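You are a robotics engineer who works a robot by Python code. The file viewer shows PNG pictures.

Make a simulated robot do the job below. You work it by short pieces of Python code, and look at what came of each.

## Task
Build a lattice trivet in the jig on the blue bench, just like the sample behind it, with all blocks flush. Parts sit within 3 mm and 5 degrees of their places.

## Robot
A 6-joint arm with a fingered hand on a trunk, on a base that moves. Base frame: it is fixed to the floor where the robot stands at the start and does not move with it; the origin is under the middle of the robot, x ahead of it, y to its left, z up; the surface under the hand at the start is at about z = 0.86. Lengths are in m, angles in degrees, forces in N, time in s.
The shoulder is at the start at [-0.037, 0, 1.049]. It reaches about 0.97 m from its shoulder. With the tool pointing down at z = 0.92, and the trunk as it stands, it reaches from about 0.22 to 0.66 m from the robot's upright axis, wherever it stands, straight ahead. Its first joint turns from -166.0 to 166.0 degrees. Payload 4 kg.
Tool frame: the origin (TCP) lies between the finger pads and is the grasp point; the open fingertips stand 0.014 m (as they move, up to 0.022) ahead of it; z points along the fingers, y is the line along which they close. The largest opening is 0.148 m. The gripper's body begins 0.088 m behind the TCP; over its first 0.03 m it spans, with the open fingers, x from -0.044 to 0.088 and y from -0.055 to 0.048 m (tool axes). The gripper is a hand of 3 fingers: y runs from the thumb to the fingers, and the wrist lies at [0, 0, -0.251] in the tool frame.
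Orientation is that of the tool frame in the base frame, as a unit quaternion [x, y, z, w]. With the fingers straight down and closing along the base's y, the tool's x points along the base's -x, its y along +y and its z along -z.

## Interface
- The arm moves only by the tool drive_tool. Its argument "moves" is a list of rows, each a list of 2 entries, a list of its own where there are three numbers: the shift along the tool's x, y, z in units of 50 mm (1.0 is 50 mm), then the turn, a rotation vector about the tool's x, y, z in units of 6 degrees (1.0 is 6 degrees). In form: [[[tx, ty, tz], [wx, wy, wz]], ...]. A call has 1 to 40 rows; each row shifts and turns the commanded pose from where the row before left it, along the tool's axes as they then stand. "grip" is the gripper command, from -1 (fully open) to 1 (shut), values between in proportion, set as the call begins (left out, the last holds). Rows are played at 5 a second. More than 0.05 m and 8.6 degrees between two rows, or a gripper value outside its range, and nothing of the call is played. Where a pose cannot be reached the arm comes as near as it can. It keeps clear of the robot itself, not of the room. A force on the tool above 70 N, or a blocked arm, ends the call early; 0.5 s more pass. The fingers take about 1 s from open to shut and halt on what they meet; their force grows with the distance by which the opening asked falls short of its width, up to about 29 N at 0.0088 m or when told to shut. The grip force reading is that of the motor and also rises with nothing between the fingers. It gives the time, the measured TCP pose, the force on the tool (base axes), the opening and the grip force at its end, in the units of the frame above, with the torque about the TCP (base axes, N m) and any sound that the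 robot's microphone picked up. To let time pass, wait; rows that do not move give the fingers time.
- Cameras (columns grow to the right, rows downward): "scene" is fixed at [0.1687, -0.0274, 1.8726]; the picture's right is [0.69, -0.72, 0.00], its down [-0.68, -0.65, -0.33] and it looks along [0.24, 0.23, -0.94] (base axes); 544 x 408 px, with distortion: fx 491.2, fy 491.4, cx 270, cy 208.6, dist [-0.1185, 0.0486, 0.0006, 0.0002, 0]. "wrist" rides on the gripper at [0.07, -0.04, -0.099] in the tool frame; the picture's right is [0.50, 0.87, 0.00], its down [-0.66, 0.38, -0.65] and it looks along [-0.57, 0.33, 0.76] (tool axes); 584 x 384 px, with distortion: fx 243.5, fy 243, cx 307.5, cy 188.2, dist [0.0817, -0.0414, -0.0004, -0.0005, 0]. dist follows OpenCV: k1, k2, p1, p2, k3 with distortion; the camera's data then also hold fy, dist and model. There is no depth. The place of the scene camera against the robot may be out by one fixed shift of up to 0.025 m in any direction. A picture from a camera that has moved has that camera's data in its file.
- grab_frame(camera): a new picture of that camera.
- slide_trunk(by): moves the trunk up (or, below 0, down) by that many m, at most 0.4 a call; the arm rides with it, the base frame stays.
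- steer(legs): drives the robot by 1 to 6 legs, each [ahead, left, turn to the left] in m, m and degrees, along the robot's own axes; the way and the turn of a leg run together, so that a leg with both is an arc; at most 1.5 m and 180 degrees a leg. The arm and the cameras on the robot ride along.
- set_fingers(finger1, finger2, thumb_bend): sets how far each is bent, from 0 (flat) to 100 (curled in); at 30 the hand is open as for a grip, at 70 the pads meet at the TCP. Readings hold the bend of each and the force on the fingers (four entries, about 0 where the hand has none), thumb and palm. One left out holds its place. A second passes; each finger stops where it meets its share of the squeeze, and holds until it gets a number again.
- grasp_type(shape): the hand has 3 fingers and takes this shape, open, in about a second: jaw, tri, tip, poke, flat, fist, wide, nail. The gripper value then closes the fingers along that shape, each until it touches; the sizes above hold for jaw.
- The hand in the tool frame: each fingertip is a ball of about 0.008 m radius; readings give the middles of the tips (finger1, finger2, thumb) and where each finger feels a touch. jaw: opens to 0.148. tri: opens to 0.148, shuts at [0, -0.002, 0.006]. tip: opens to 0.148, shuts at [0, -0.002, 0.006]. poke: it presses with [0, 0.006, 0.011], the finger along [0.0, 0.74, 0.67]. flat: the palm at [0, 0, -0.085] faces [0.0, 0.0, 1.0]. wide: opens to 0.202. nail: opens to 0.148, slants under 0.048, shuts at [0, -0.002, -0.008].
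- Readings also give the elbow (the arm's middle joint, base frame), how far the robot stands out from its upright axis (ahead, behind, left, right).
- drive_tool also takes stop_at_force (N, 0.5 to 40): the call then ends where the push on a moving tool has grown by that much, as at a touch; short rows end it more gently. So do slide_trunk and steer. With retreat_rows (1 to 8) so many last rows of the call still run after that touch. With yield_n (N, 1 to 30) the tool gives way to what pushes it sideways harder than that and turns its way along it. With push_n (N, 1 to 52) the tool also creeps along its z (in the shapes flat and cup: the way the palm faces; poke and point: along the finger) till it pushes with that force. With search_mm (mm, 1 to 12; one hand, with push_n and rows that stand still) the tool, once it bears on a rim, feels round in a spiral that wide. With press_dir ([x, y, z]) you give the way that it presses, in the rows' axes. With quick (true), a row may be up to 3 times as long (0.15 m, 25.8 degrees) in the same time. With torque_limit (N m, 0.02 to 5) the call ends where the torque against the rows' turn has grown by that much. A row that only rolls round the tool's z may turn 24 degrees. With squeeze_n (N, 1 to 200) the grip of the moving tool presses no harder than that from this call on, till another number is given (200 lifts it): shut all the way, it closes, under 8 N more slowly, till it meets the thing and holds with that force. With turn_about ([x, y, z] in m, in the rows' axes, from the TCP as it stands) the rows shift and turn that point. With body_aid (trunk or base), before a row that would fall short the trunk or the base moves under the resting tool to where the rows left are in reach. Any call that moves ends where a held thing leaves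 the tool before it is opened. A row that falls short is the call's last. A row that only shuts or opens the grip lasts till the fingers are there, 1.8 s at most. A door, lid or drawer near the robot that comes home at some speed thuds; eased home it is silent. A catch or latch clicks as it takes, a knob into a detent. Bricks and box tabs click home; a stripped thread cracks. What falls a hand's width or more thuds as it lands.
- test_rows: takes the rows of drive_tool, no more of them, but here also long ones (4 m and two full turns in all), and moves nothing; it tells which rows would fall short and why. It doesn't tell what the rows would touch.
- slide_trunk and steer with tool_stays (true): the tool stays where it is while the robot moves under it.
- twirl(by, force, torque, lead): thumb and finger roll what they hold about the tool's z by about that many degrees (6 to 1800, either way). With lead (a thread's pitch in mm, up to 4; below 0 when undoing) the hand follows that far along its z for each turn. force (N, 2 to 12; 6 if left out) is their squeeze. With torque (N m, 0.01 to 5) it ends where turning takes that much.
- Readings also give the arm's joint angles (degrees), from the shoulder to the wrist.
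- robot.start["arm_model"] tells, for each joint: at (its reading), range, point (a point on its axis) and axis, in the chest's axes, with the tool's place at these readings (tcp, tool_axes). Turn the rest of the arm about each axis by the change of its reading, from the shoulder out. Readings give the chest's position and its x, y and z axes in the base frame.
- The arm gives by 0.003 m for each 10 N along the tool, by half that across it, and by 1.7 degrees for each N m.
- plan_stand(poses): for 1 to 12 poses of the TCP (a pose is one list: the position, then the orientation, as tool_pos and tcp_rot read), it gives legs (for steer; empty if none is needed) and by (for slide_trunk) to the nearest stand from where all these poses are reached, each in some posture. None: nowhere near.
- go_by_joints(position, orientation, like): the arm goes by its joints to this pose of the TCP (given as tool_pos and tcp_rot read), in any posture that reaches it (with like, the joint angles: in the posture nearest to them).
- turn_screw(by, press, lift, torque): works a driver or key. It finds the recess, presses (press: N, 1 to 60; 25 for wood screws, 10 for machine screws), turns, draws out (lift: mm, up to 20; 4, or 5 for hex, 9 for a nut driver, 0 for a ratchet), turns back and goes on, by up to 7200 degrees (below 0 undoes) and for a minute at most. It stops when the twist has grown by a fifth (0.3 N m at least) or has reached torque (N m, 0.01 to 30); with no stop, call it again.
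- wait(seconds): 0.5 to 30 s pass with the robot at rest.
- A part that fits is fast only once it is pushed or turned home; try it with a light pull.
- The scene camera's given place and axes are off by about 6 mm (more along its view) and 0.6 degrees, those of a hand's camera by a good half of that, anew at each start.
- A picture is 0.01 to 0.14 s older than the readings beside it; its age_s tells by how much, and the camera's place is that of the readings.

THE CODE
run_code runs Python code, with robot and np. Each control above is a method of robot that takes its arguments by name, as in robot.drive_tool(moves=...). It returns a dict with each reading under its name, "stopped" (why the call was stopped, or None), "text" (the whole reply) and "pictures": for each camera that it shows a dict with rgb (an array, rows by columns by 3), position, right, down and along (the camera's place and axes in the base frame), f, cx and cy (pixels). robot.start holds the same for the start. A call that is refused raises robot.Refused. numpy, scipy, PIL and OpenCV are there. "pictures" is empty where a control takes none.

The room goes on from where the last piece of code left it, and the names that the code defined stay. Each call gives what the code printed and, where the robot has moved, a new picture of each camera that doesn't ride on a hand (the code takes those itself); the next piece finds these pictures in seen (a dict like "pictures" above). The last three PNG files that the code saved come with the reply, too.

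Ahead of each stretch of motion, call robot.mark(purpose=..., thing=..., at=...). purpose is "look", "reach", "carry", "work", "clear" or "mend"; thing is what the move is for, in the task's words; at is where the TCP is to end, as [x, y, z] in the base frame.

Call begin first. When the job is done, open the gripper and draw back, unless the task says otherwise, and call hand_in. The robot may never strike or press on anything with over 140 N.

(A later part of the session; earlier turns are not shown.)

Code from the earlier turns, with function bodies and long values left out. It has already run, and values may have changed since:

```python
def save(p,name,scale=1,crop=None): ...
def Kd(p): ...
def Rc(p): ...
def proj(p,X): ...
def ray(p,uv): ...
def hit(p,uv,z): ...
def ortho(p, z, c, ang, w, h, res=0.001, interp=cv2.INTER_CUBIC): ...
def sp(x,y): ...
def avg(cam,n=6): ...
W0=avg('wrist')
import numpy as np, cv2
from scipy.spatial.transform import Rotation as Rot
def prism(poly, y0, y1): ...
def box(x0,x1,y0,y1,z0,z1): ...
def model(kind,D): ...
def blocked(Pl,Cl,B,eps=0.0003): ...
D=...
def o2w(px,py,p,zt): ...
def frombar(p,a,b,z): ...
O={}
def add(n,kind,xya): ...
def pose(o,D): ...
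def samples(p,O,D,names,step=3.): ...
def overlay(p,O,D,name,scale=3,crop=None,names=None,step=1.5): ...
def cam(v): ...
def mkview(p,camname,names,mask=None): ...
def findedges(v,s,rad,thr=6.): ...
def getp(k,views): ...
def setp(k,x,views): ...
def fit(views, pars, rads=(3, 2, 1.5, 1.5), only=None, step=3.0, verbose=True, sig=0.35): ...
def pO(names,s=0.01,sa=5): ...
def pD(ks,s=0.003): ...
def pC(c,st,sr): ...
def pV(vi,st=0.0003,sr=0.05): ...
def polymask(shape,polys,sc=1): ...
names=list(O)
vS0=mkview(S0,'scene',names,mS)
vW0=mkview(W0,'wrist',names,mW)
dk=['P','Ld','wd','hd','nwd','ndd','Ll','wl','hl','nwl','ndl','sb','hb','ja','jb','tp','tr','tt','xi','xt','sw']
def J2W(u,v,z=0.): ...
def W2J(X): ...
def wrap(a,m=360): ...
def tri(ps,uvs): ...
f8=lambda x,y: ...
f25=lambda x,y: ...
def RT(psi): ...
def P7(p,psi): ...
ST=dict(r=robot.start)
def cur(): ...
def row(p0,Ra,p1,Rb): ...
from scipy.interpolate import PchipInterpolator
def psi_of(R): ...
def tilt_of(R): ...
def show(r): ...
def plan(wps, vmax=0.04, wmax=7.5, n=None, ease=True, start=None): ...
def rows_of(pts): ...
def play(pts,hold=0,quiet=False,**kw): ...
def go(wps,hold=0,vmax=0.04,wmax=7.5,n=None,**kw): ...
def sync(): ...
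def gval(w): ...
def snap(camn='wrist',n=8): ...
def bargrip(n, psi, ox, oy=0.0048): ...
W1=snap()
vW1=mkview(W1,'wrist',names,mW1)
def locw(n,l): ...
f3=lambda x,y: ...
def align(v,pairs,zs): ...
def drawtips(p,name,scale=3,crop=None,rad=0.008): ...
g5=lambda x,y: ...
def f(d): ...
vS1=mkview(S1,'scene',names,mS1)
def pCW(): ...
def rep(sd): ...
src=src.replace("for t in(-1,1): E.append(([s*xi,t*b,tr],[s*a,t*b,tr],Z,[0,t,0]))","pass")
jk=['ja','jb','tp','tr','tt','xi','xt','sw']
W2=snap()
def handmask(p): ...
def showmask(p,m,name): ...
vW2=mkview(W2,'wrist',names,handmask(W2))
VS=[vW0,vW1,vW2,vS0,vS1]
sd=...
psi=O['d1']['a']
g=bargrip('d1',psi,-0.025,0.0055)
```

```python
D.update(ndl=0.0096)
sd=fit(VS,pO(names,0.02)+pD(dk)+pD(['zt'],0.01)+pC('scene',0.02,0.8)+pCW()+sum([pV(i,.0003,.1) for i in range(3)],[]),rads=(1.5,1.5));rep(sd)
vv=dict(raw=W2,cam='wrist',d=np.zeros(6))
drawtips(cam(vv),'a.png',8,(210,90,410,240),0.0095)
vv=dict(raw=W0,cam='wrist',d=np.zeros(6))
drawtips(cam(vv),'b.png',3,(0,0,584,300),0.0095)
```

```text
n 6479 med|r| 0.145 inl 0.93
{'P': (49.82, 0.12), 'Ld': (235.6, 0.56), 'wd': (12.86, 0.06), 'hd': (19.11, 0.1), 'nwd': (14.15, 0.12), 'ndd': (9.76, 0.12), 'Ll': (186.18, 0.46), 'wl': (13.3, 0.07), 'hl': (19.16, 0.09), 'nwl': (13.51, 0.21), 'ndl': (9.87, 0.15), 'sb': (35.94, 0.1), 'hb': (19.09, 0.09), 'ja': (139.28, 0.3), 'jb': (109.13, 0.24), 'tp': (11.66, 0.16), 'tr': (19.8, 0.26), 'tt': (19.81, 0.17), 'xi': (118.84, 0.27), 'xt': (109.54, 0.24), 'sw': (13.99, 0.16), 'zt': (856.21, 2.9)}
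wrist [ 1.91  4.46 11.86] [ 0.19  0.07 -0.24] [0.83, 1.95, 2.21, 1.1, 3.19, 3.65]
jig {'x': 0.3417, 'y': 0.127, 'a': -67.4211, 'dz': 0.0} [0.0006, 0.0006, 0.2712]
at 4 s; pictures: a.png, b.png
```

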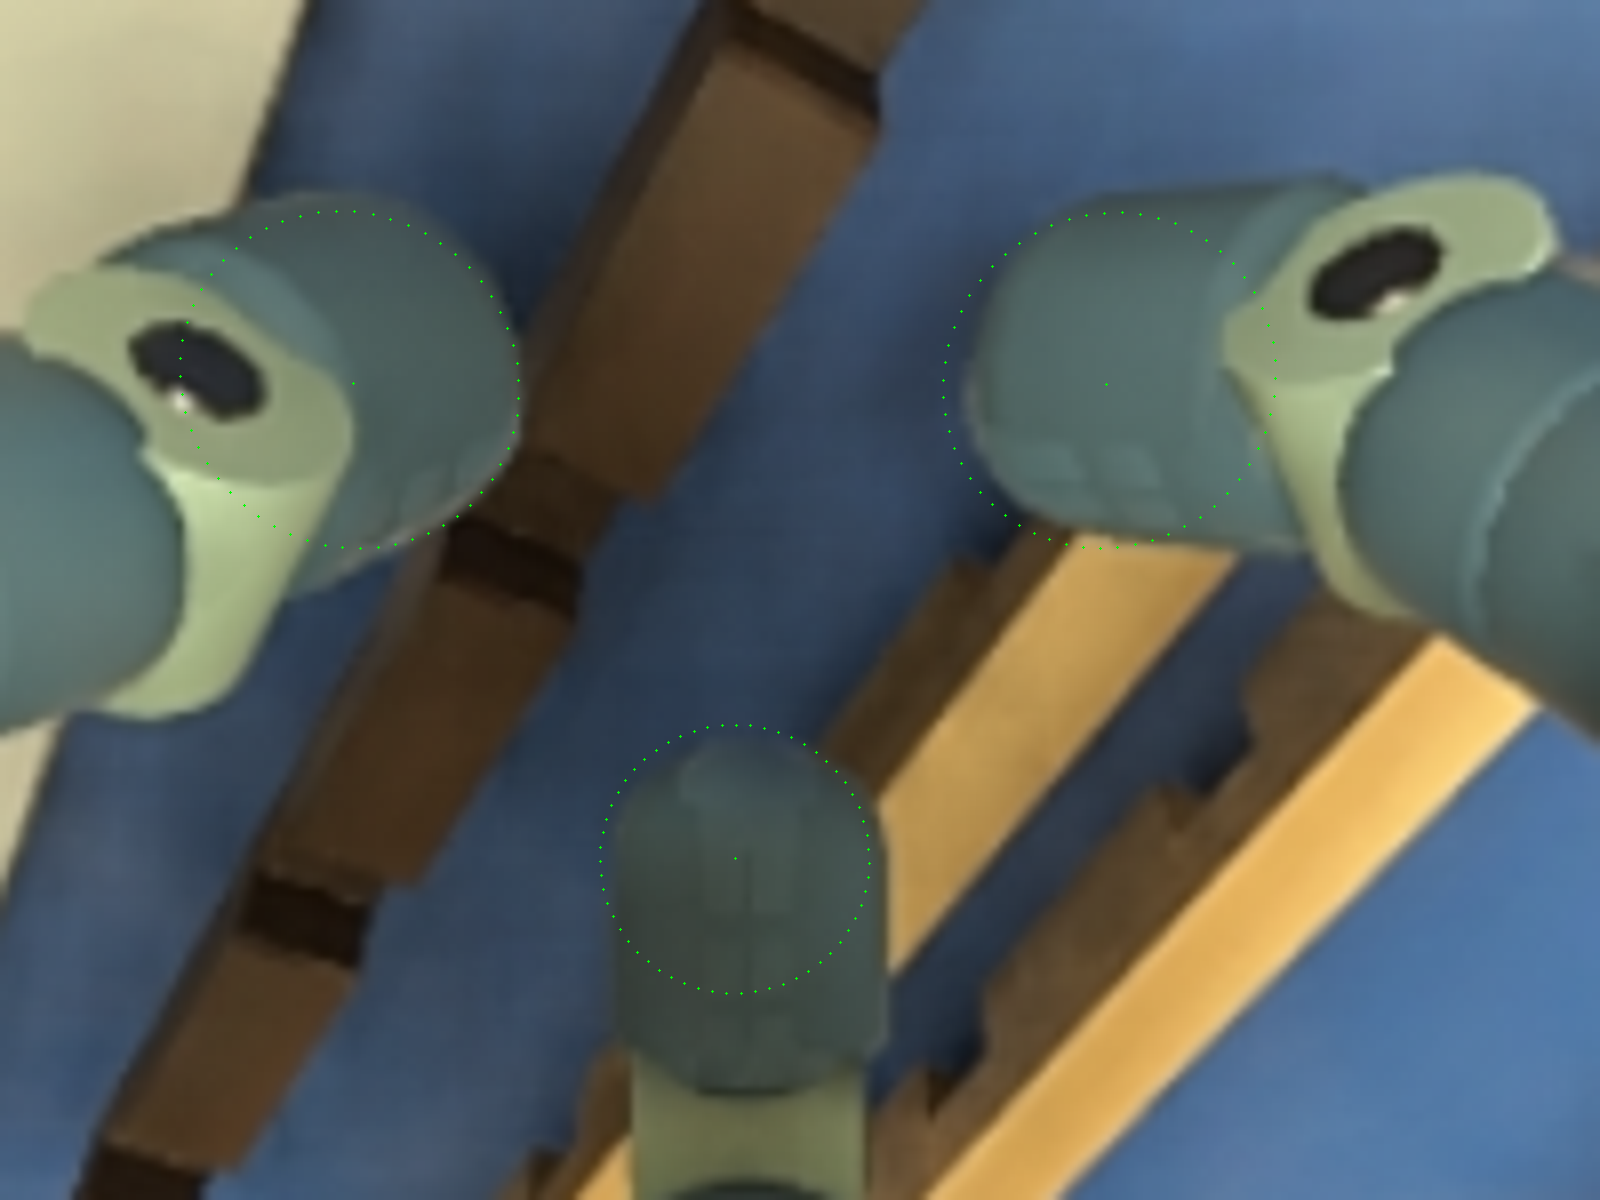

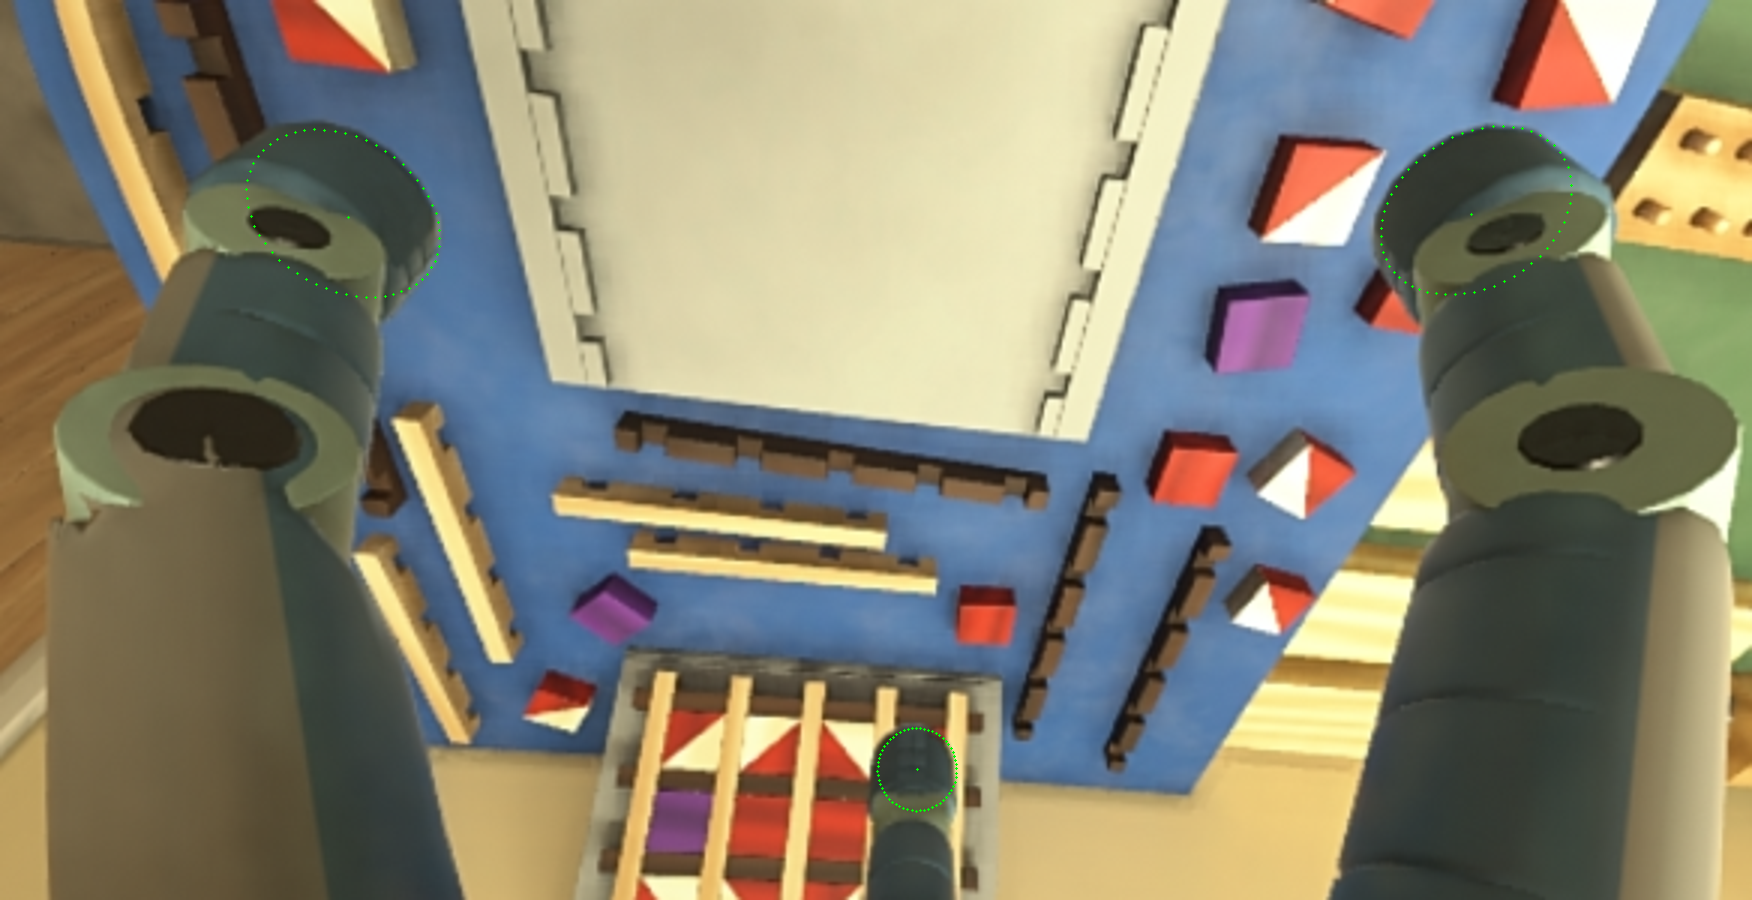

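```python
psi=O['d1']['a'];g=bargrip('d1',psi,-0.025,0.0052)
r=go([([g[0],g[1],0.895],psi),([g[0],g[1],0.8755],psi)],vmax=0.02,stop_at_force=4,hold=1)
if not r['stopped']:
    r=play([],hold=3,grip=1,squeeze_n=15)
    print(r['text'])
W3=snap();save(W3,'a.png',2.5)
```

```text
t 5.9 stop None p [0.4641 0.2133 0.8759] uvz [-32.7 146.1  19.7] psi -70.05 tilt [0.16 0.03] F [0.0, 0.6, 0.0] M [0.02, 0.0, 0.0] w 0.0333 ff 0.1
   err mm [-0.67  0.08  0.4 ] deg [ 0.03 -0.16  0.23] j [-23.9, 28.0, 0.0, 93.3, -5.3, 49.3, 7.1] tips [[21.4, 12.6, 6.2], [-21.9, 11.8, 5.5], [-0.2, -25.4, 6.0]] fF [0.0, 0.1, 0.1, 0.0, 0.0, 0.1]
t 7.2 stop None p [0.4641 0.2132 0.8758] uvz [-32.6 146.1  19.6] psi -69.96 tilt [0.16 0.03] F [0.5, 0.5, 0.4] M [0.04, -0.01, 0.0] w 0.0153 ff 15.2
   err mm [-0.67 -0.02  0.3 ] deg [ 0.03 -0.16  0.33] j [-23.9, 28.0, 0.0, 93.3, -5.3, 49.3, 7.1] tips [[10.0, 8.3, 5.3], [-8.3, 7.2, 5.3], [0.1, -17.6, 5.9]] fF [2.4, 3.1, 0.0, 0.0, 5.6, 0.0]
clock: 7.2
tool_pos: [0.4641, 0.2132, 0.8758]
tcp_rot: [0.573, 0.819, 0.001, 0.001]
wrist_force: [0.5, 0.5, 0.4]
mean force: [-0.07, 0.09, 0.83]
moment: [0.04, -0.01, 0.0]
gripper_width: 0.0153
finger_force: 15.2
shape: jaw
bend: [68.0, 69.0, 65.0]
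finger forces: [2.4, 3.1, 0.0, 0.0, 5.6, 0.0]
fingertips: [[0.01, 0.0083, 0.0053], [-0.0083, 0.0072, 0.0053], [0.0001, -0.0176, 0.0059]]
touch: [[0.0106, 0.001, 0.005], [-0.0082, 0.0006, 0.005], [-0.0005, -0.0122, 0.0061]]
joint angles: [-23.9, 28.0, 0.0, 93.3, -5.3, 49.3, 7.1]
elbow: [0.2057, 0.0833, 1.3228]
joints allow a turn about the tool's z of: [160.0, -180.0]
trunk travel left (down, up): [-0.2, 0.117]
robot x, y, heading: [0.0004, 0.0035, -0.1]
stands out: [0.522, 0.309, 0.344, 0.26]
chest position: [-0.0662, 0.0008, 1.0533]
chest axes: [[0.9839, 0.0, -0.1788], [0.0, 1.0, 0.0], [0.1788, 0.0, 0.9839]]
at 7 s; pictures: scene, a.png
```

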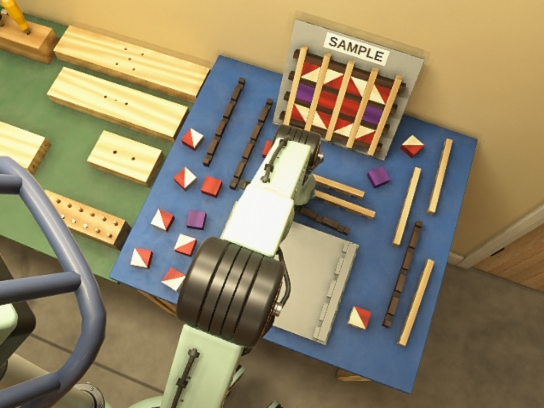

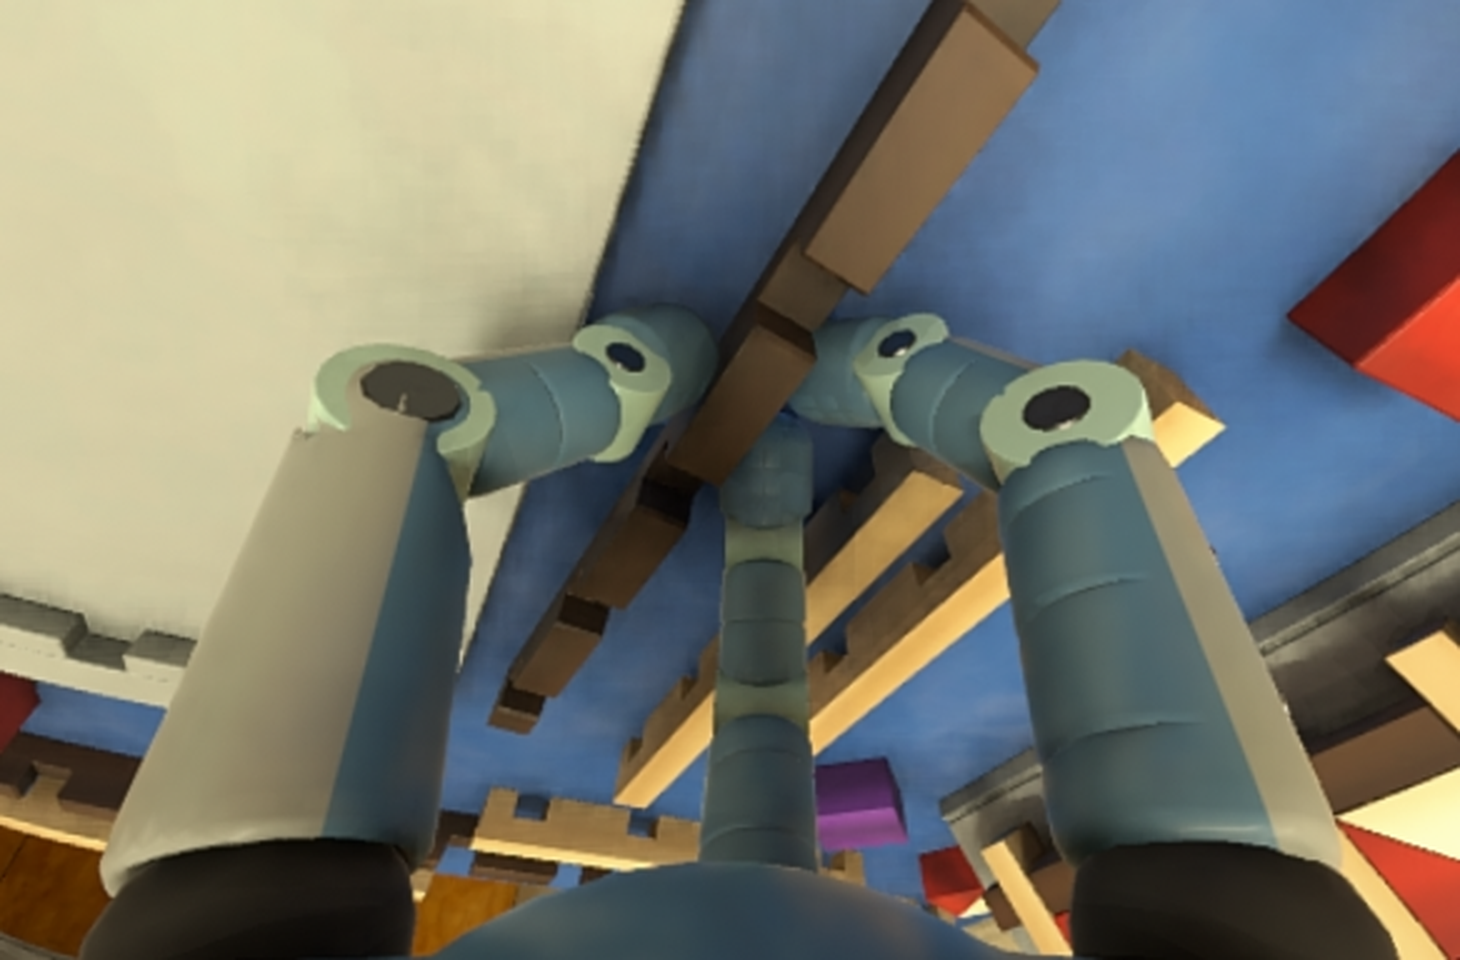

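```python
def handmask(p):
    rd=p['rd'];c_=cam(dict(raw=p,cam='wrist',d=np.zeros(6)));R,t=toolfromcam(p)
    tips=np.array(rd['fingertips']);th=np.linspace(0,2*np.pi,24)[:,None]
    def ball(C,rad):
        C=R.apply(C)+t;d=C-c_['position'];d/=np.linalg.norm(d);a=np.cross(d,[1,0,0]);a/=np.linalg.norm(a);b=np.cross(d,a)
        return proj(c_,C+rad*(a*np.cos(th)+b*np.sin(th)))
    sL=np.interp(np.hypot(*tips[2,:2]),[0.008,0.0176,0.0254,0.0326,0.045,0.082],[210,140,75,0,-70,-130])
    sR=np.interp(np.hypot(*tips[0,:2]),[0.008,0.013,0.0248,0.0285,0.045,0.082],[-130,-90,-30,0,100,150])
    L=np.array([(160+sL,365),(210+sL*1.1,310+sL*.15),(320+sL,312+sL*.15),(405+sL*.8,370),(395+sL*.6,490),(425+sL*.4,570),(440,850),(420,960),(60,960),(62+sL*.25,870),(145+sL*.95,440)])
    Rr=np.array([(1060+sR,390),(1140+sR,320-sR*.3),(1255+sR,322-sR*.3),(1288+sR*1.3,435),(1390+sR*.4,880),(1420,960),(1055,960),(1050+sR*.25,800),(1058+sR*.8,470)])
    polys=[L/2.5,Rr/2.5,np.array([(710,560),(812,560),(824,960),(693,960)])/2.5,np.array([(400,960),(560,880),(760,850),(960,885),(1060,960)])/2.5]
    for i,kn in((0,np.array([(1060+sR*.8,490),(1150+sR,335-sR*.2),(1100+sR,420)])/2.5),(2,np.array([(385+sL*.6,500),(340+sL,325+sL*.15),(340+sL,420)])/2.5),(1,np.array([(715,640),(805,640)])/2.5)):
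        u=np.array([[.866,.5,0],[-.866,.5,0],[0,-1,0]][i])
        b1=ball(tips[i],0.0105);b2=ball(tips[i]+u*0.012+[0,0,-0.017],0.0135)
        polys.append(cv2.convexHull(np.r_[b1,b2].astype(np.float32))[:,0]);polys.append(cv2.convexHull(np.r_[b2,kn].astype(np.float32))[:,0])
    return polymask(p['rgb'].shape,polys)
RCT=np.array([[0.5,0.866025,0],[-0.6550,0.37816,-0.65420],[-0.56655,0.32710,0.75632]]);u_,s_,vt_=np.linalg.svd(RCT);RCT=u_@vt_
PCT=np.array([0.0700,-0.0404,-0.0995])
def toolfromcam(p):
    R=Rot.from_matrix(Rc(p).T@RCT);return R,p['position']-R.apply(PCT)
def pHeld(n,s=0.003,sa=2,st=2): return [(('O',n,k),None,s) for k in('x','y','dz')]+[(('O',n,'a'),None,sa),(('O',n,'rx'),None,st),(('O',n,'ry'),None,st)]
LOG=[]
def logv(v,cp=None,cpsi=None):
    p=v['raw'];R,t=toolfromcam(p);rd=p['rd'];R2=Rot.from_quat(rd['tcp_rot'])
    print(' camtool-read mm',np.round((t-rd['tool_pos'])*1e3,2),'deg',np.round(np.degrees((R*R2.inv()).as_rotvec()),2),'| vis-cam mm',np.round(v['d'][:3]@Rc(p)*1e3,2),'deg',np.round(-np.degrees(v['d'][3:]@Rc(p)),2))
O['d1h']=dict(O['d1'],rx=0.,ry=0.)
static=[n for n in names if n!='d1']
vW3=mkview(W3,'wrist',static+['d1h'],handmask(W3))
fit([vW3],pV(0,0.001,0.2),rads=(3,2,1.5),only=static);fit([vW3],pHeld('d1h'),rads=(6,4,3,2,1.5),only=['d1h'])
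print(O['d1h'],O['d1'])
VW=[vW0,vW1,vW2,vW3]
def bundle(VW,extra=[],objs=None,rads=(1.5,1.5),dks=None,scene=True):
    sd=fit(VW+([vS0,vS1] if scene else []),pO(objs or names,0.02)+pD(dks or dk)+pD(['zt'],0.01)+(pC('scene',0.02,0.8) if scene else [])+pCW()+sum([pV(i,.0004,.08) for i in range(len(VW))],[])+extra,rads=rads);rep(sd)
    for v in VW:logv(v)
    return sd
sd=bundle(VW,pHeld('d1h'));print(O['d1h'],O['d1'])
def ov(v,name='a.png',scale=3,crop=None,names=None): overlay(showmask(cam(v),v['mask'],'') if v['mask'] is not None else cam(v),{n:O[n] for n in v['names']},D,name,scale,crop,names,2.)
ov(vW3)
```

```text
n 712 med|r| 0.187 inl 0.87
n 305 med|r| 0.157 inl 0.89
{'kind': 'dark', 'x': np.float64(0.4675593387293317), 'y': np.float64(0.1875766766033662), 'a': np.float64(-72.3717268481205), 'dz': np.float64(-5.999066135116041e-05), 'rx': np.float64(1.2214944890601385), 'ry': np.float64(-0.23340660311838915)} {'kind': 'dark', 'x': np.float64(0.46830667722039376), 'y': np.float64(0.1879339909479755), 'a': np.float64(-70.2827236854785), 'dz': 0.0}
n 7493 med|r| 0.147 inl 0.92
{'P': (50.03, 0.11), 'Ld': (236.68, 0.55), 'wd': (12.92, 0.05), 'hd': (19.22, 0.09), 'nwd': (14.29, 0.08), 'ndd': (9.82, 0.09), 'Ll': (187.0, 0.44), 'wl': (13.29, 0.06), 'hl': (19.32, 0.08), 'nwl': (13.75, 0.17), 'ndl': (9.91, 0.11), 'sb': (36.1, 0.09), 'hb': (19.2, 0.07), 'ja': (139.87, 0.29), 'jb': (109.65, 0.24), 'tp': (11.79, 0.13), 'tr': (19.97, 0.18), 'tt': (19.95, 0.14), 'xi': (119.36, 0.26), 'xt': (110.03, 0.23), 'sw': (14.03, 0.15), 'zt': (854.98, 2.89)}
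wrist [ 1.97  4.38 11.56] [ 0.19  0.06 -0.21] [0.85, 1.95, 2.21, 0.81, 3.14, 3.62]
jig {'x': 0.3418, 'y': 0.127, 'a': -67.3878, 'dz': 0.0} [0.0006, 0.0007, 0.2718]
 camtool-read mm [-1.24 -0.44  1.3 ] deg [ 0.05  0.03 -0.02] | vis-cam mm [-0.25 -0.16  0.05] deg [ 0.02  0.02 -0.01]
 camtool-read mm [-1.53  0.2   1.08] deg [-0.1  -0.06  0.01] | vis-cam mm [0.47 0.15 0.07] deg [-0.02  0.01  0.05]
 camtool-read mm [0.89 0.45 1.75] deg [0.09 0.01 0.06] | vis-cam mm [ 0.3   0.36 -0.82] deg [-0.01 -0.02 -0.  ]
 camtool-read mm [ 0.98  1.07 -1.01] deg [ 0.11  0.05 -0.05] | vis-cam mm [-0.53 -0.36  0.71] deg [-0.01  0.01 -0.04]
{'kind': 'dark', 'x': np.float64(0.46819610449415705), 'y': np.float64(0.18793499745127482), 'a': np.float64(-72.31490025826506), 'dz': np.float64(-6.438628640555138e-06), 'rx': np.float64(1.2548797374043088), 'ry': np.float64(-0.23247138933068912)} {'kind': 'dark', 'x': np.float64(0.4689287477300689), 'y': np.float64(0.18826923080018312), 'a': np.float64(-70.22307195081592), 'dz': 0.0}
at 7 s; pictures: a.png
```

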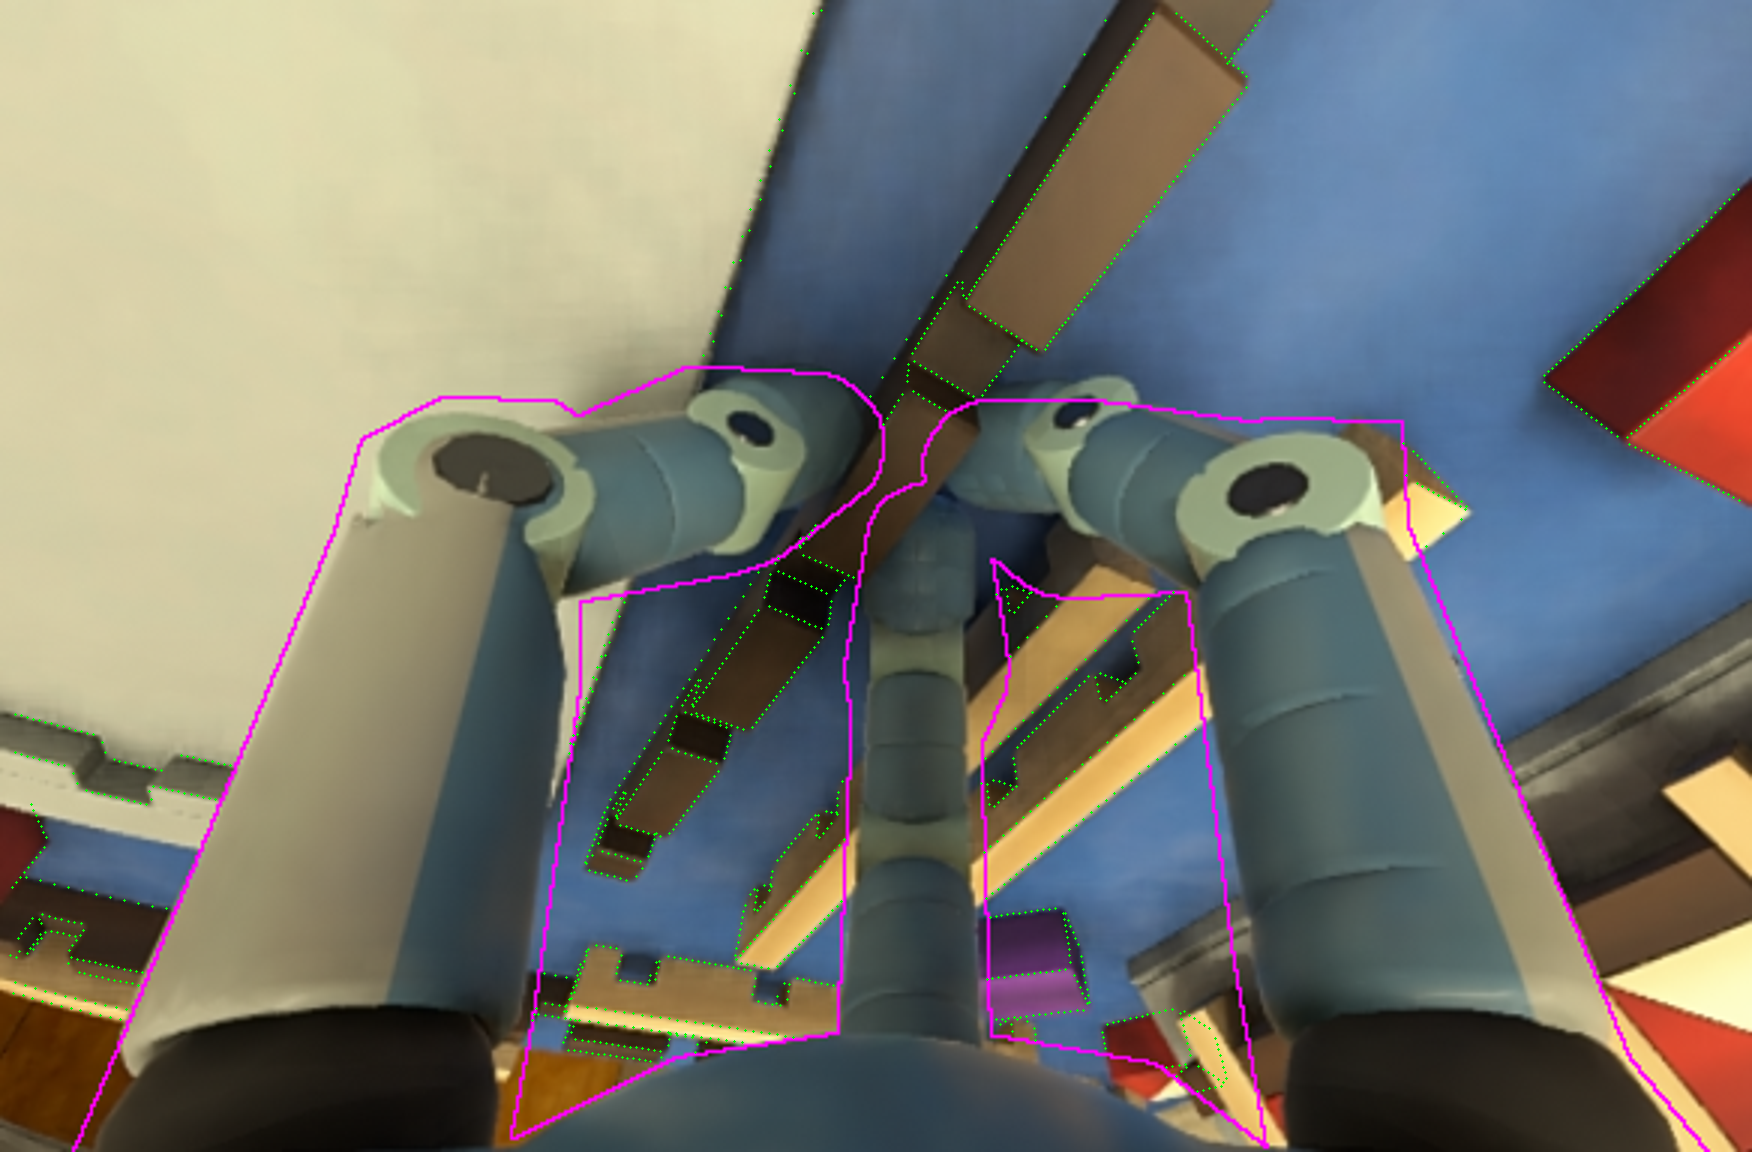

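```python
def aim(n,X,a):
    # commanded (pos,psi) that brings held n (as last fitted, at present command) to bottom-centre X, yaw a
    o=O[n];da=wrap(a-o['a']);Rz=Rot.from_euler('z',da,degrees=True);t=np.array([o['x'],o['y'],D['zt']+o['dz']])
    return np.array(X)+Rz.apply(ST['cp']-t),ST['cpsi']+da
def predict(n,cp0,psi0):
    o=O[n];da=ST['cpsi']-psi0;t=np.array([o['x'],o['y'],D['zt']+o['dz']]);t=ST['cp']+Rot.from_euler('z',da,degrees=True).apply(t-cp0)
    o.update(x=t[0],y=t[1],dz=t[2]-D['zt'],a=o['a']+da)
def L(a): return [float(x) for x in a]
cp0,psi0=ST['cp'].copy(),ST['cpsi']
P_,s_=aim('d1h',J2W(0,0.075,0.0235),O['jig']['a'])
robot.mark(purpose='carry',thing='dark bar',at=L(P_-[0,0,0.0117]))
r=go([(cp0+[0,0,0.026],psi0),((cp0+P_)/2*[1,1,0]+[0,0,cp0[2]+0.036],(psi0+s_)/2),(P_+[0,0,0.007],s_),(P_,s_)],vmax=0.025,hold=2)
O['d1h2']=dict(O['d1h']);predict('d1h2',cp0,psi0)
W4=snap();vW4=mkview(W4,'wrist',static+['d1h2'],handmask(W4))
fit([vW4],pV(0,0.001,0.2),rads=(4,3,2,1.5),only=static);fit([vW4],pHeld('d1h2'),rads=(6,4,3,2,1.5),only=['d1h2']);logv(vW4)
def rel(n,a0=0):
    o=O[n];q=W2J([o['x'],o['y'],D['zt']+o['dz']])*1e3;print(n,'uvz',np.round(q,2),'yaw',round(wrap(o['a']-O['jig']['a']-a0),2),'rx',round(o.get('rx',0),2),'ry',round(o.get('ry',0),2))
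rel('d1h2');ov(vW4)
```

```text
t 9.2 stop None p [0.4062 0.1802 0.8989] uvz [-24.4  79.9  43.9] psi -65.6 tilt [-0.12 -0.19] F [-1.4, 0.8, 0.1] M [0.05, -0.02, -0.03] w 0.0148 ff 15.1
   err mm [ 0.72 -0.52 -0.11] deg [-0.19  0.12 -0.25] j [-23.3, 17.8, 0.0, 107.2, -5.8, 45.8, 2.5] tips [[6.5, 6.7, 3.5], [-4.8, 6.8, 2.7], [0.2, -17.0, 5.9]] fF [0.0, 0.0, 0.1, 0.0, 14.1, 0.1]
n 783 med|r| 0.142 inl 0.96
n 300 med|r| 0.166 inl 0.89
 camtool-read mm [-1.75  1.08 -0.61] deg [ 0.04 -0.    0.19] | vis-cam mm [ 1.22 -0.08 -0.38] deg [-0.03 -0.05 -0.1 ]
d1h2 uvz [3.000e-02 7.631e+01 2.301e+01] yaw 1.77 rx 3.24 ry 0.83
at 9 s; pictures: scene, a.png
```

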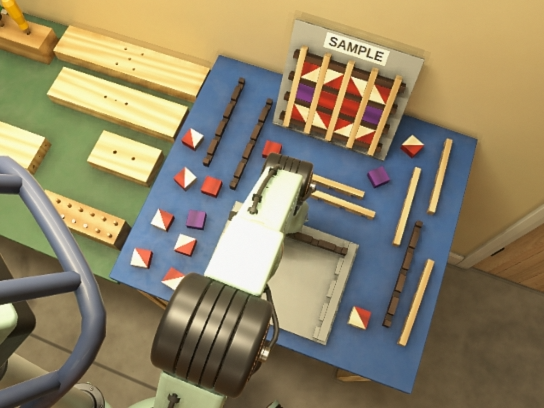

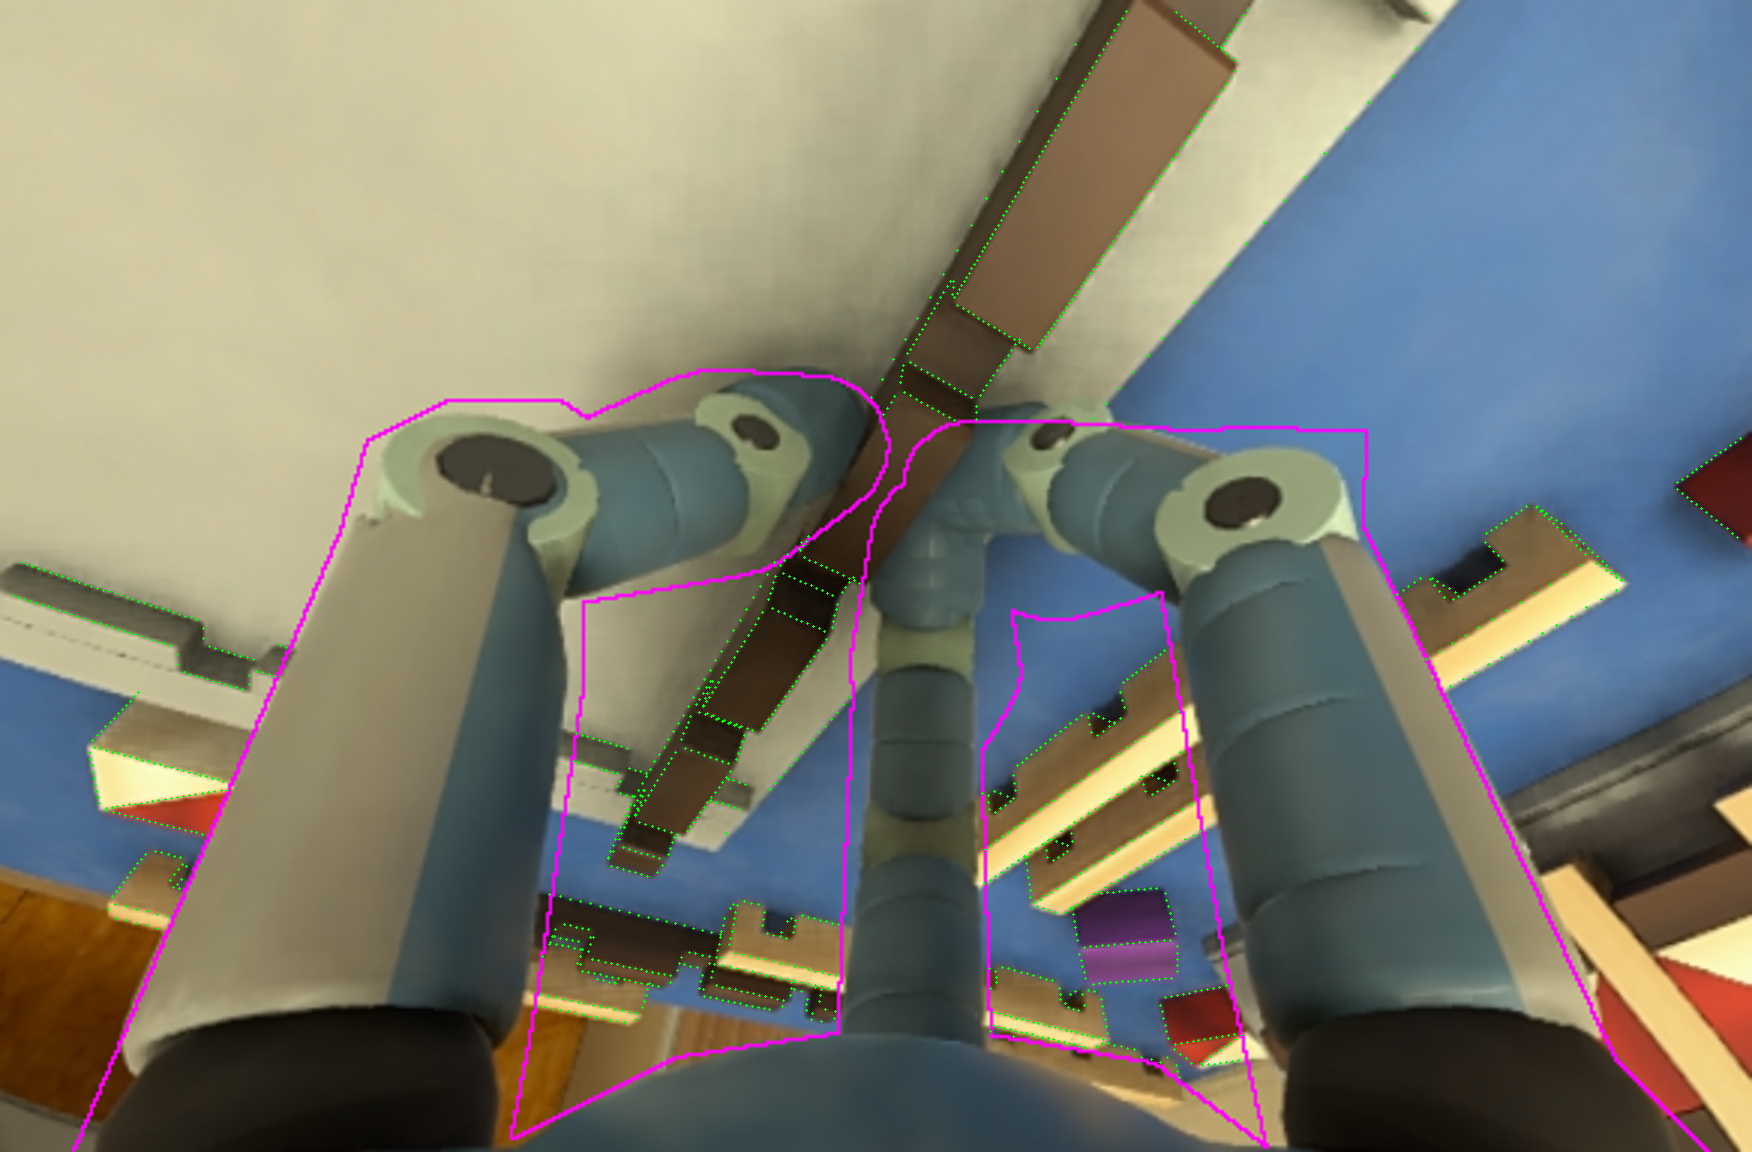

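```python
src3=open('lib3.py').read()
src3+='''
def RQ(q):
    q=np.atleast_1d(q);tl=q[1:3] if len(q)>1 else (0,0)
    return Rot.from_rotvec(np.radians([tl[0],tl[1],0]))*RT(q[0])
def QR(R,near):
    z=R.apply([0,0,1]);ax=np.cross([0,0,-1],z);n=np.linalg.norm(ax);rv=ax/n*np.arcsin(n) if n>1e-12 else np.zeros(3)
    ps=psi_of(Rot.from_rotvec(-rv)*R);return np.array([near+wrap(ps-near),*np.degrees(rv[:2])])
def q3(s):
    s=np.atleast_1d(np.array(s,float));return s if len(s)==3 else np.array([s[0],0,0])
def plan(wps,vmax=0.04,wmax=7.5,n=None,ease=True):
    Q=np.array([list(ST['cp'])+list(QR(ST['cR'],ST['cpsi']))]+[list(p)+list(q3(s)) for p,s in wps],float)
    ln=lambda q:np.maximum(np.linalg.norm(np.diff(q[:,:3],axis=0),axis=1)/vmax,np.linalg.norm(np.diff(q[:,3:],axis=0),axis=1)/wmax)
    s=np.r_[0,np.cumsum(ln(Q)+1e-6)];f=PchipInterpolator(s,Q,axis=0)
    ss=np.linspace(0,s[-1],400);cs=np.r_[0,np.cumsum(ln(f(ss))+1e-9)];T=cs[-1]
    if n is None: n=max(1,int(np.ceil(T+(2 if T>2 else 1 if T>0.6 else 0))))
    w=np.ones(n)
    if ease and n>=5: w[0]=w[-1]=0.3;w[1]=w[-2]=0.7
    elif ease and n>=3: w[0]=w[-1]=0.5
    t=np.cumsum(w)/w.sum()*T
    return [(q_[:3],q_[3:]) for q_ in f(np.interp(t,cs,ss))]
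def rows_of(pts):
    p,R=ST['cp'],ST['cR'];out=[]
    for q in pts:
        R2=RQ(q[1]);out.append(row(p,R,q[0],R2));p,R=np.array(q[0],float),R2
    return out,p,R
def play(pts,hold=0,quiet=False,**kw):
    rows,p,R=rows_of(pts);rows+=[[[0,0,0],[0,0,0]]]*hold
    r=robot.drive_tool(moves=rows,**kw);ST['r']=r;ST['cp'],ST['cR']=p,R
    if pts: ST['cpsi']=float(np.atleast_1d(pts[-1][1])[0])
    if not quiet or r['stopped']: show(r)
    if r['stopped']: print(r['text'])
    else:
        for l in r['text'].split('\\n'):
            if any(k in l for k in('sound','short','heard','thud','click')): print('  !!',l)
    return r
def cq(): return QR(ST['cR'],ST['cpsi'])
def aim(n,X,a,level=1.):
    o=O[n];R,t=pose(o,D)
    Rt=Rot.from_euler('z',a,degrees=True)*Rot.from_euler('xy',[(1-level)*o.get('rx',0),(1-level)*o.get('ry',0)],degrees=True)
    dR=Rt*Rot.from_matrix(R).inv()
    return np.array(X)+dR.apply(ST['cp']-t),QR(dR*ST['cR'],ST['cpsi']+wrap(a-o['a']))
def moved(n,n2,cp0,cR0):
    o=dict(O[n]);R,t=pose(o,D);dR=ST['cR']*cR0.inv();t=ST['cp']+dR.apply(t-cp0)
    e=(dR*Rot.from_matrix(R)).as_euler('xyz',degrees=True)
    o.update(x=t[0],y=t[1],dz=t[2]-D['zt'],rx=e[0],ry=e[1],a=e[2]);O[n2]=o
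'''
open('lib3.py','w').write(src3);exec(src3)
def rel(n,a0=0):
    o=O[n];q=W2J([o['x'],o['y'],D['zt']+o['dz']])*1e3;print(n,'uvz %.2f %.2f %.2f'%tuple(q),'yaw',round(wrap(o['a']-O['jig']['a']-a0),2),'rx',round(o.get('rx',0),2),'ry',round(o.get('ry',0),2))
VW.append(vW4);sd=bundle(VW,pHeld('d1h')+pHeld('d1h2'));rel('d1h2')
cp0,cR0=ST['cp'].copy(),ST['cR']
P_,q_=aim('d1h2',J2W(0,0.075,0.022),O['jig']['a']);print(P_-cp0,q_)
r=go([(P_,q_)],n=2,hold=2)
moved('d1h2','d1h3',cp0,cR0)
W5=snap();vW5=mkview(W5,'wrist',static+['d1h3'],handmask(W5))
fit([vW5],pV(0,0.001,0.2),rads=(4,3,2,1.5),only=static);fit([vW5],pHeld('d1h3'),rads=(4,3,2,1.5),only=['d1h3']);logv(vW5)
rel('d1h3');ov(vW5,'a.png',8,(170,170,330,310))
```

```text
n 8583 med|r| 0.147 inl 0.93
{'P': (50.08, 0.1), 'Ld': (236.78, 0.5), 'wd': (12.9, 0.04), 'hd': (19.24, 0.08), 'nwd': (14.36, 0.07), 'ndd': (9.84, 0.08), 'Ll': (187.12, 0.4), 'wl': (13.3, 0.06), 'hl': (19.39, 0.07), 'nwl': (13.81, 0.13), 'ndl': (9.96, 0.09), 'sb': (36.13, 0.09), 'hb': (19.21, 0.07), 'ja': (139.94, 0.27), 'jb': (109.65, 0.22), 'tp': (11.73, 0.11), 'tr': (19.91, 0.15), 'tt': (19.88, 0.12), 'xi': (119.39, 0.24), 'xt': (110.06, 0.21), 'sw': (14.1, 0.14), 'zt': (854.96, 2.88)}
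wrist [ 2.87  4.41 11.69] [ 0.22  0.19 -0.36] [0.74, 1.93, 2.19, 0.72, 2.78, 3.19]
jig {'x': 0.3417, 'y': 0.1276, 'a': -67.5363, 'dz': 0.0} [0.0005, 0.0006, 0.2395]
 camtool-read mm [-1.24 -0.44  1.3 ] deg [ 0.05  0.03 -0.02] | vis-cam mm [-0.21 -0.12  0.13] deg [0.02 0.02 0.02]
 camtool-read mm [-1.53  0.2   1.08] deg [-0.1  -0.06  0.01] | vis-cam mm [0.26 0.07 0.18] deg [-0.01  0.03  0.07]
 camtool-read mm [0.89 0.45 1.75] deg [0.09 0.01 0.06] | vis-cam mm [-0.04  0.32 -0.72] deg [-0.   -0.01  0.01]
 camtool-read mm [ 0.98  1.07 -1.01] deg [ 0.11  0.05 -0.05] | vis-cam mm [-0.66 -0.2   0.63] deg [-0.03  0.02 -0.06]
 camtool-read mm [-1.75  1.08 -0.61] deg [ 0.04 -0.    0.19] | vis-cam mm [ 0.65 -0.09 -0.22] deg [ 0.   -0.04 -0.06]
d1h2 uvz 0.01 76.25 23.11 yaw 1.77 rx 3.3 ry 0.86
[ 0.00055518  0.0004685  -0.00173007] [-67.10183705  -2.05290073   2.72180997]
t 10.1 stop None p [0.4062 0.181  0.896 ] uvz [-24.7  80.   41. ] psi -67.09 tilt [-2.73 -2.04] F [0.3, -0.3, -1.0] M [0.04, 0.03, 0.0] w 0.0148 ff 15.3
   err mm [ 0.16 -0.19 -1.28] deg [0.01 0.01 0.04] j [-23.7, 19.7, 0.0, 104.3, -6.2, 50.0, 4.7] tips [[6.5, 6.7, 3.5], [-4.8, 6.8, 2.7], [0.2, -17.0, 5.9]] fF [0.1, 0.0, 0.0, 0.0, 14.0, 0.0]
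n 709 med|r| 0.131 inl 0.94
n 322 med|r| 0.179 inl 0.81
 camtool-read mm [-0.2   1.05  1.16] deg [0.18 0.02 0.02] | vis-cam mm [-0.68  0.14 -0.66] deg [-0.03  0.02  0.02]
d1h3 uvz 0.02 75.14 21.50 yaw 0.27 rx 0.11 ry 0.57
at 10 s; pictures: scene, a.png
```

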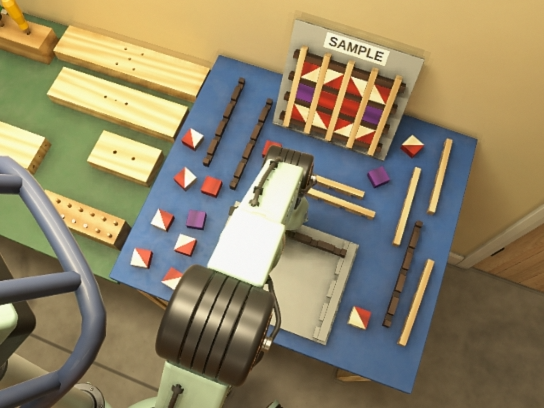

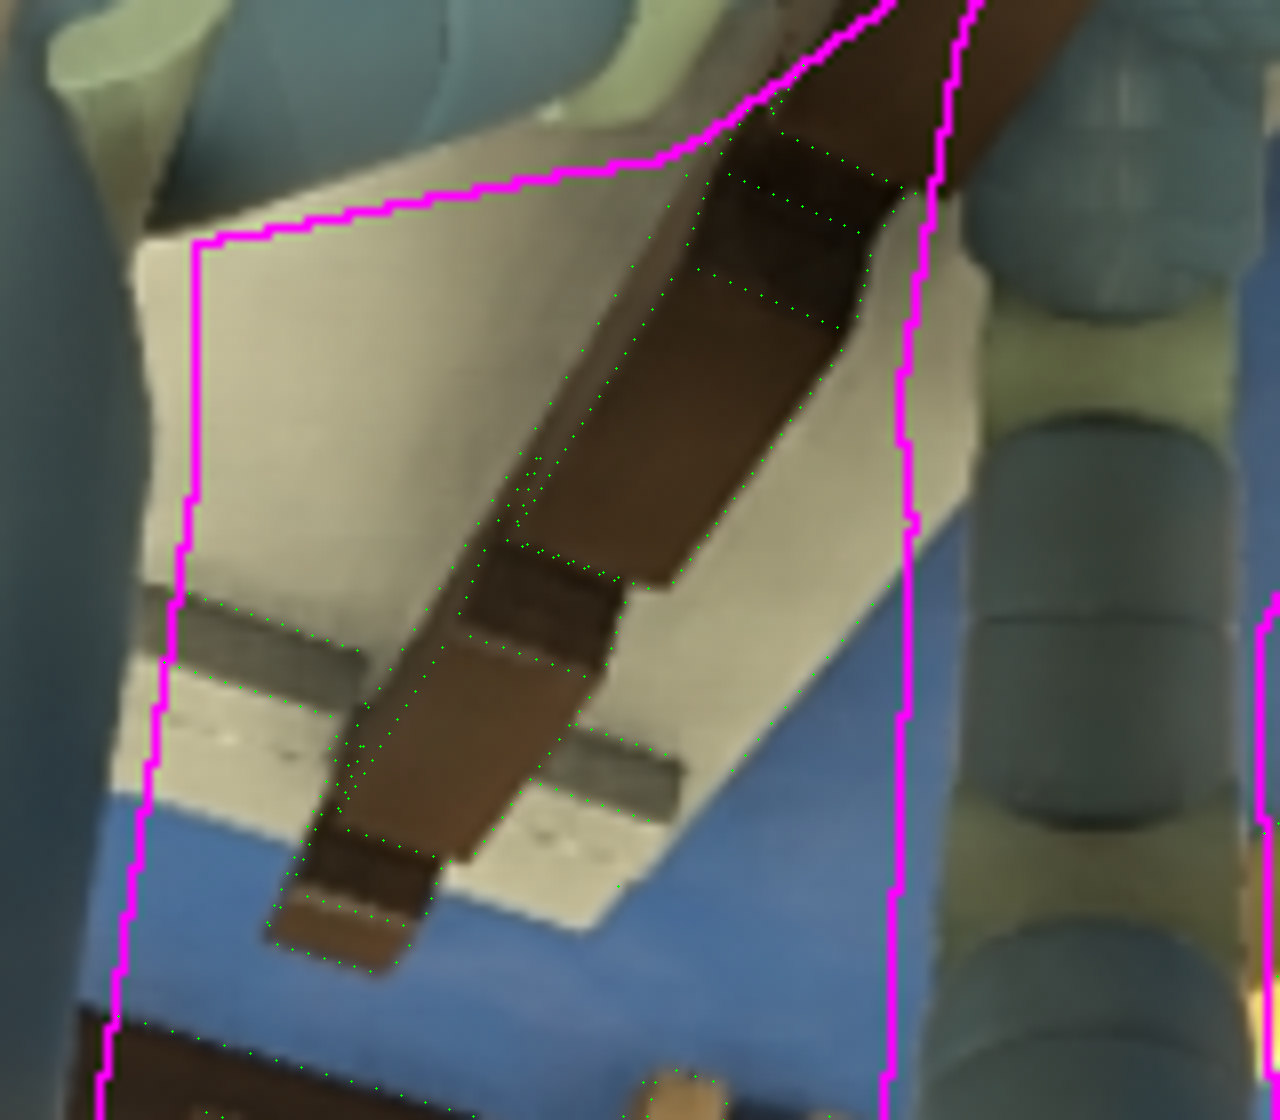

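```python
cnt=[0]
def look(held,stat,rads=(4,3,2,1.5),since=None,a0=0):
    # new wrist view; held: name of last fitted held state
    W=snap();nm=None
    if held:
        cnt[0]+=1;nm=held.split('_')[0]+'_%d'%cnt[0];moved(held,nm,*since)
    v=mkview(W,'wrist',list(stat)+([nm] if nm else []),handmask(W));v['cp']=ST['cp'].copy();v['cR']=ST['cR']
    R,t=toolfromcam(W)
    fit([v],pV(0,0.001,0.2),rads=(4,3,2,1.5),only=stat)
    if nm: fit([v],pHeld(nm),rads=rads,only=[nm]);rel(nm,a0)
    c_=cam(v);v0=dict(v,d=np.zeros(6));c0=cam(v0);dR=Rot.from_matrix(Rc(c_).T@Rc(c0));tv=c_['position']+dR.apply(t-c0['position'])
    v['tv']=tv;v['Rv']=dR*R
    print(' vis-cmd mm',np.round((tv-ST['cp'])*1e3,2),'deg',np.round(np.degrees((dR*R*ST['cR'].inv()).as_rotvec()),2))
    return v,nm
def here(): return ST['cp'].copy(),ST['cR']
h=here()
P1,q1=aim('d1h3',J2W(0,0.075,0.0212),O['jig']['a'],level=0.6)
r=play([(P1,q1),(P1-[0,0,0.0015],q1),(P1-[0,0,0.0035],q1),(P1-[0,0,0.0055],q1)],hold=2,stop_at_force=2.5)
v,nm=look('d1h3',static,since=h);ov(v,'a.png',3)
```

```text
t 11.5 stop None p [0.4053 0.1808 0.8922] uvz [-24.8  79.1  37.2] psi -67.6 tilt [-2.45 -2.22] F [-0.1, 0.4, 0.0] M [0.05, 0.01, -0.02] w 0.0148 ff 15.0
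   err mm [-0.69 -0.5   0.88] deg [ 0.15 -0.22 -0.19] j [-23.9, 20.1, 0.0, 104.6, -6.9, 49.3, 5.8] tips [[6.5, 6.7, 3.5], [-4.8, 6.8, 2.7], [0.2, -17.0, 5.9]] fF [0.0, 0.1, 0.0, 0.1, 14.2, 0.1]
n 699 med|r| 0.14 inl 0.96
n 319 med|r| 0.162 inl 0.84
d1h3_1 uvz 0.19 75.21 16.52 yaw -0.07 rx 0.2 ry 1.7
 vis-cmd mm [-0.52  0.88  0.82] deg [ 0.17 -0.2  -0.14]
at 12 s; pictures: scene, a.png
```

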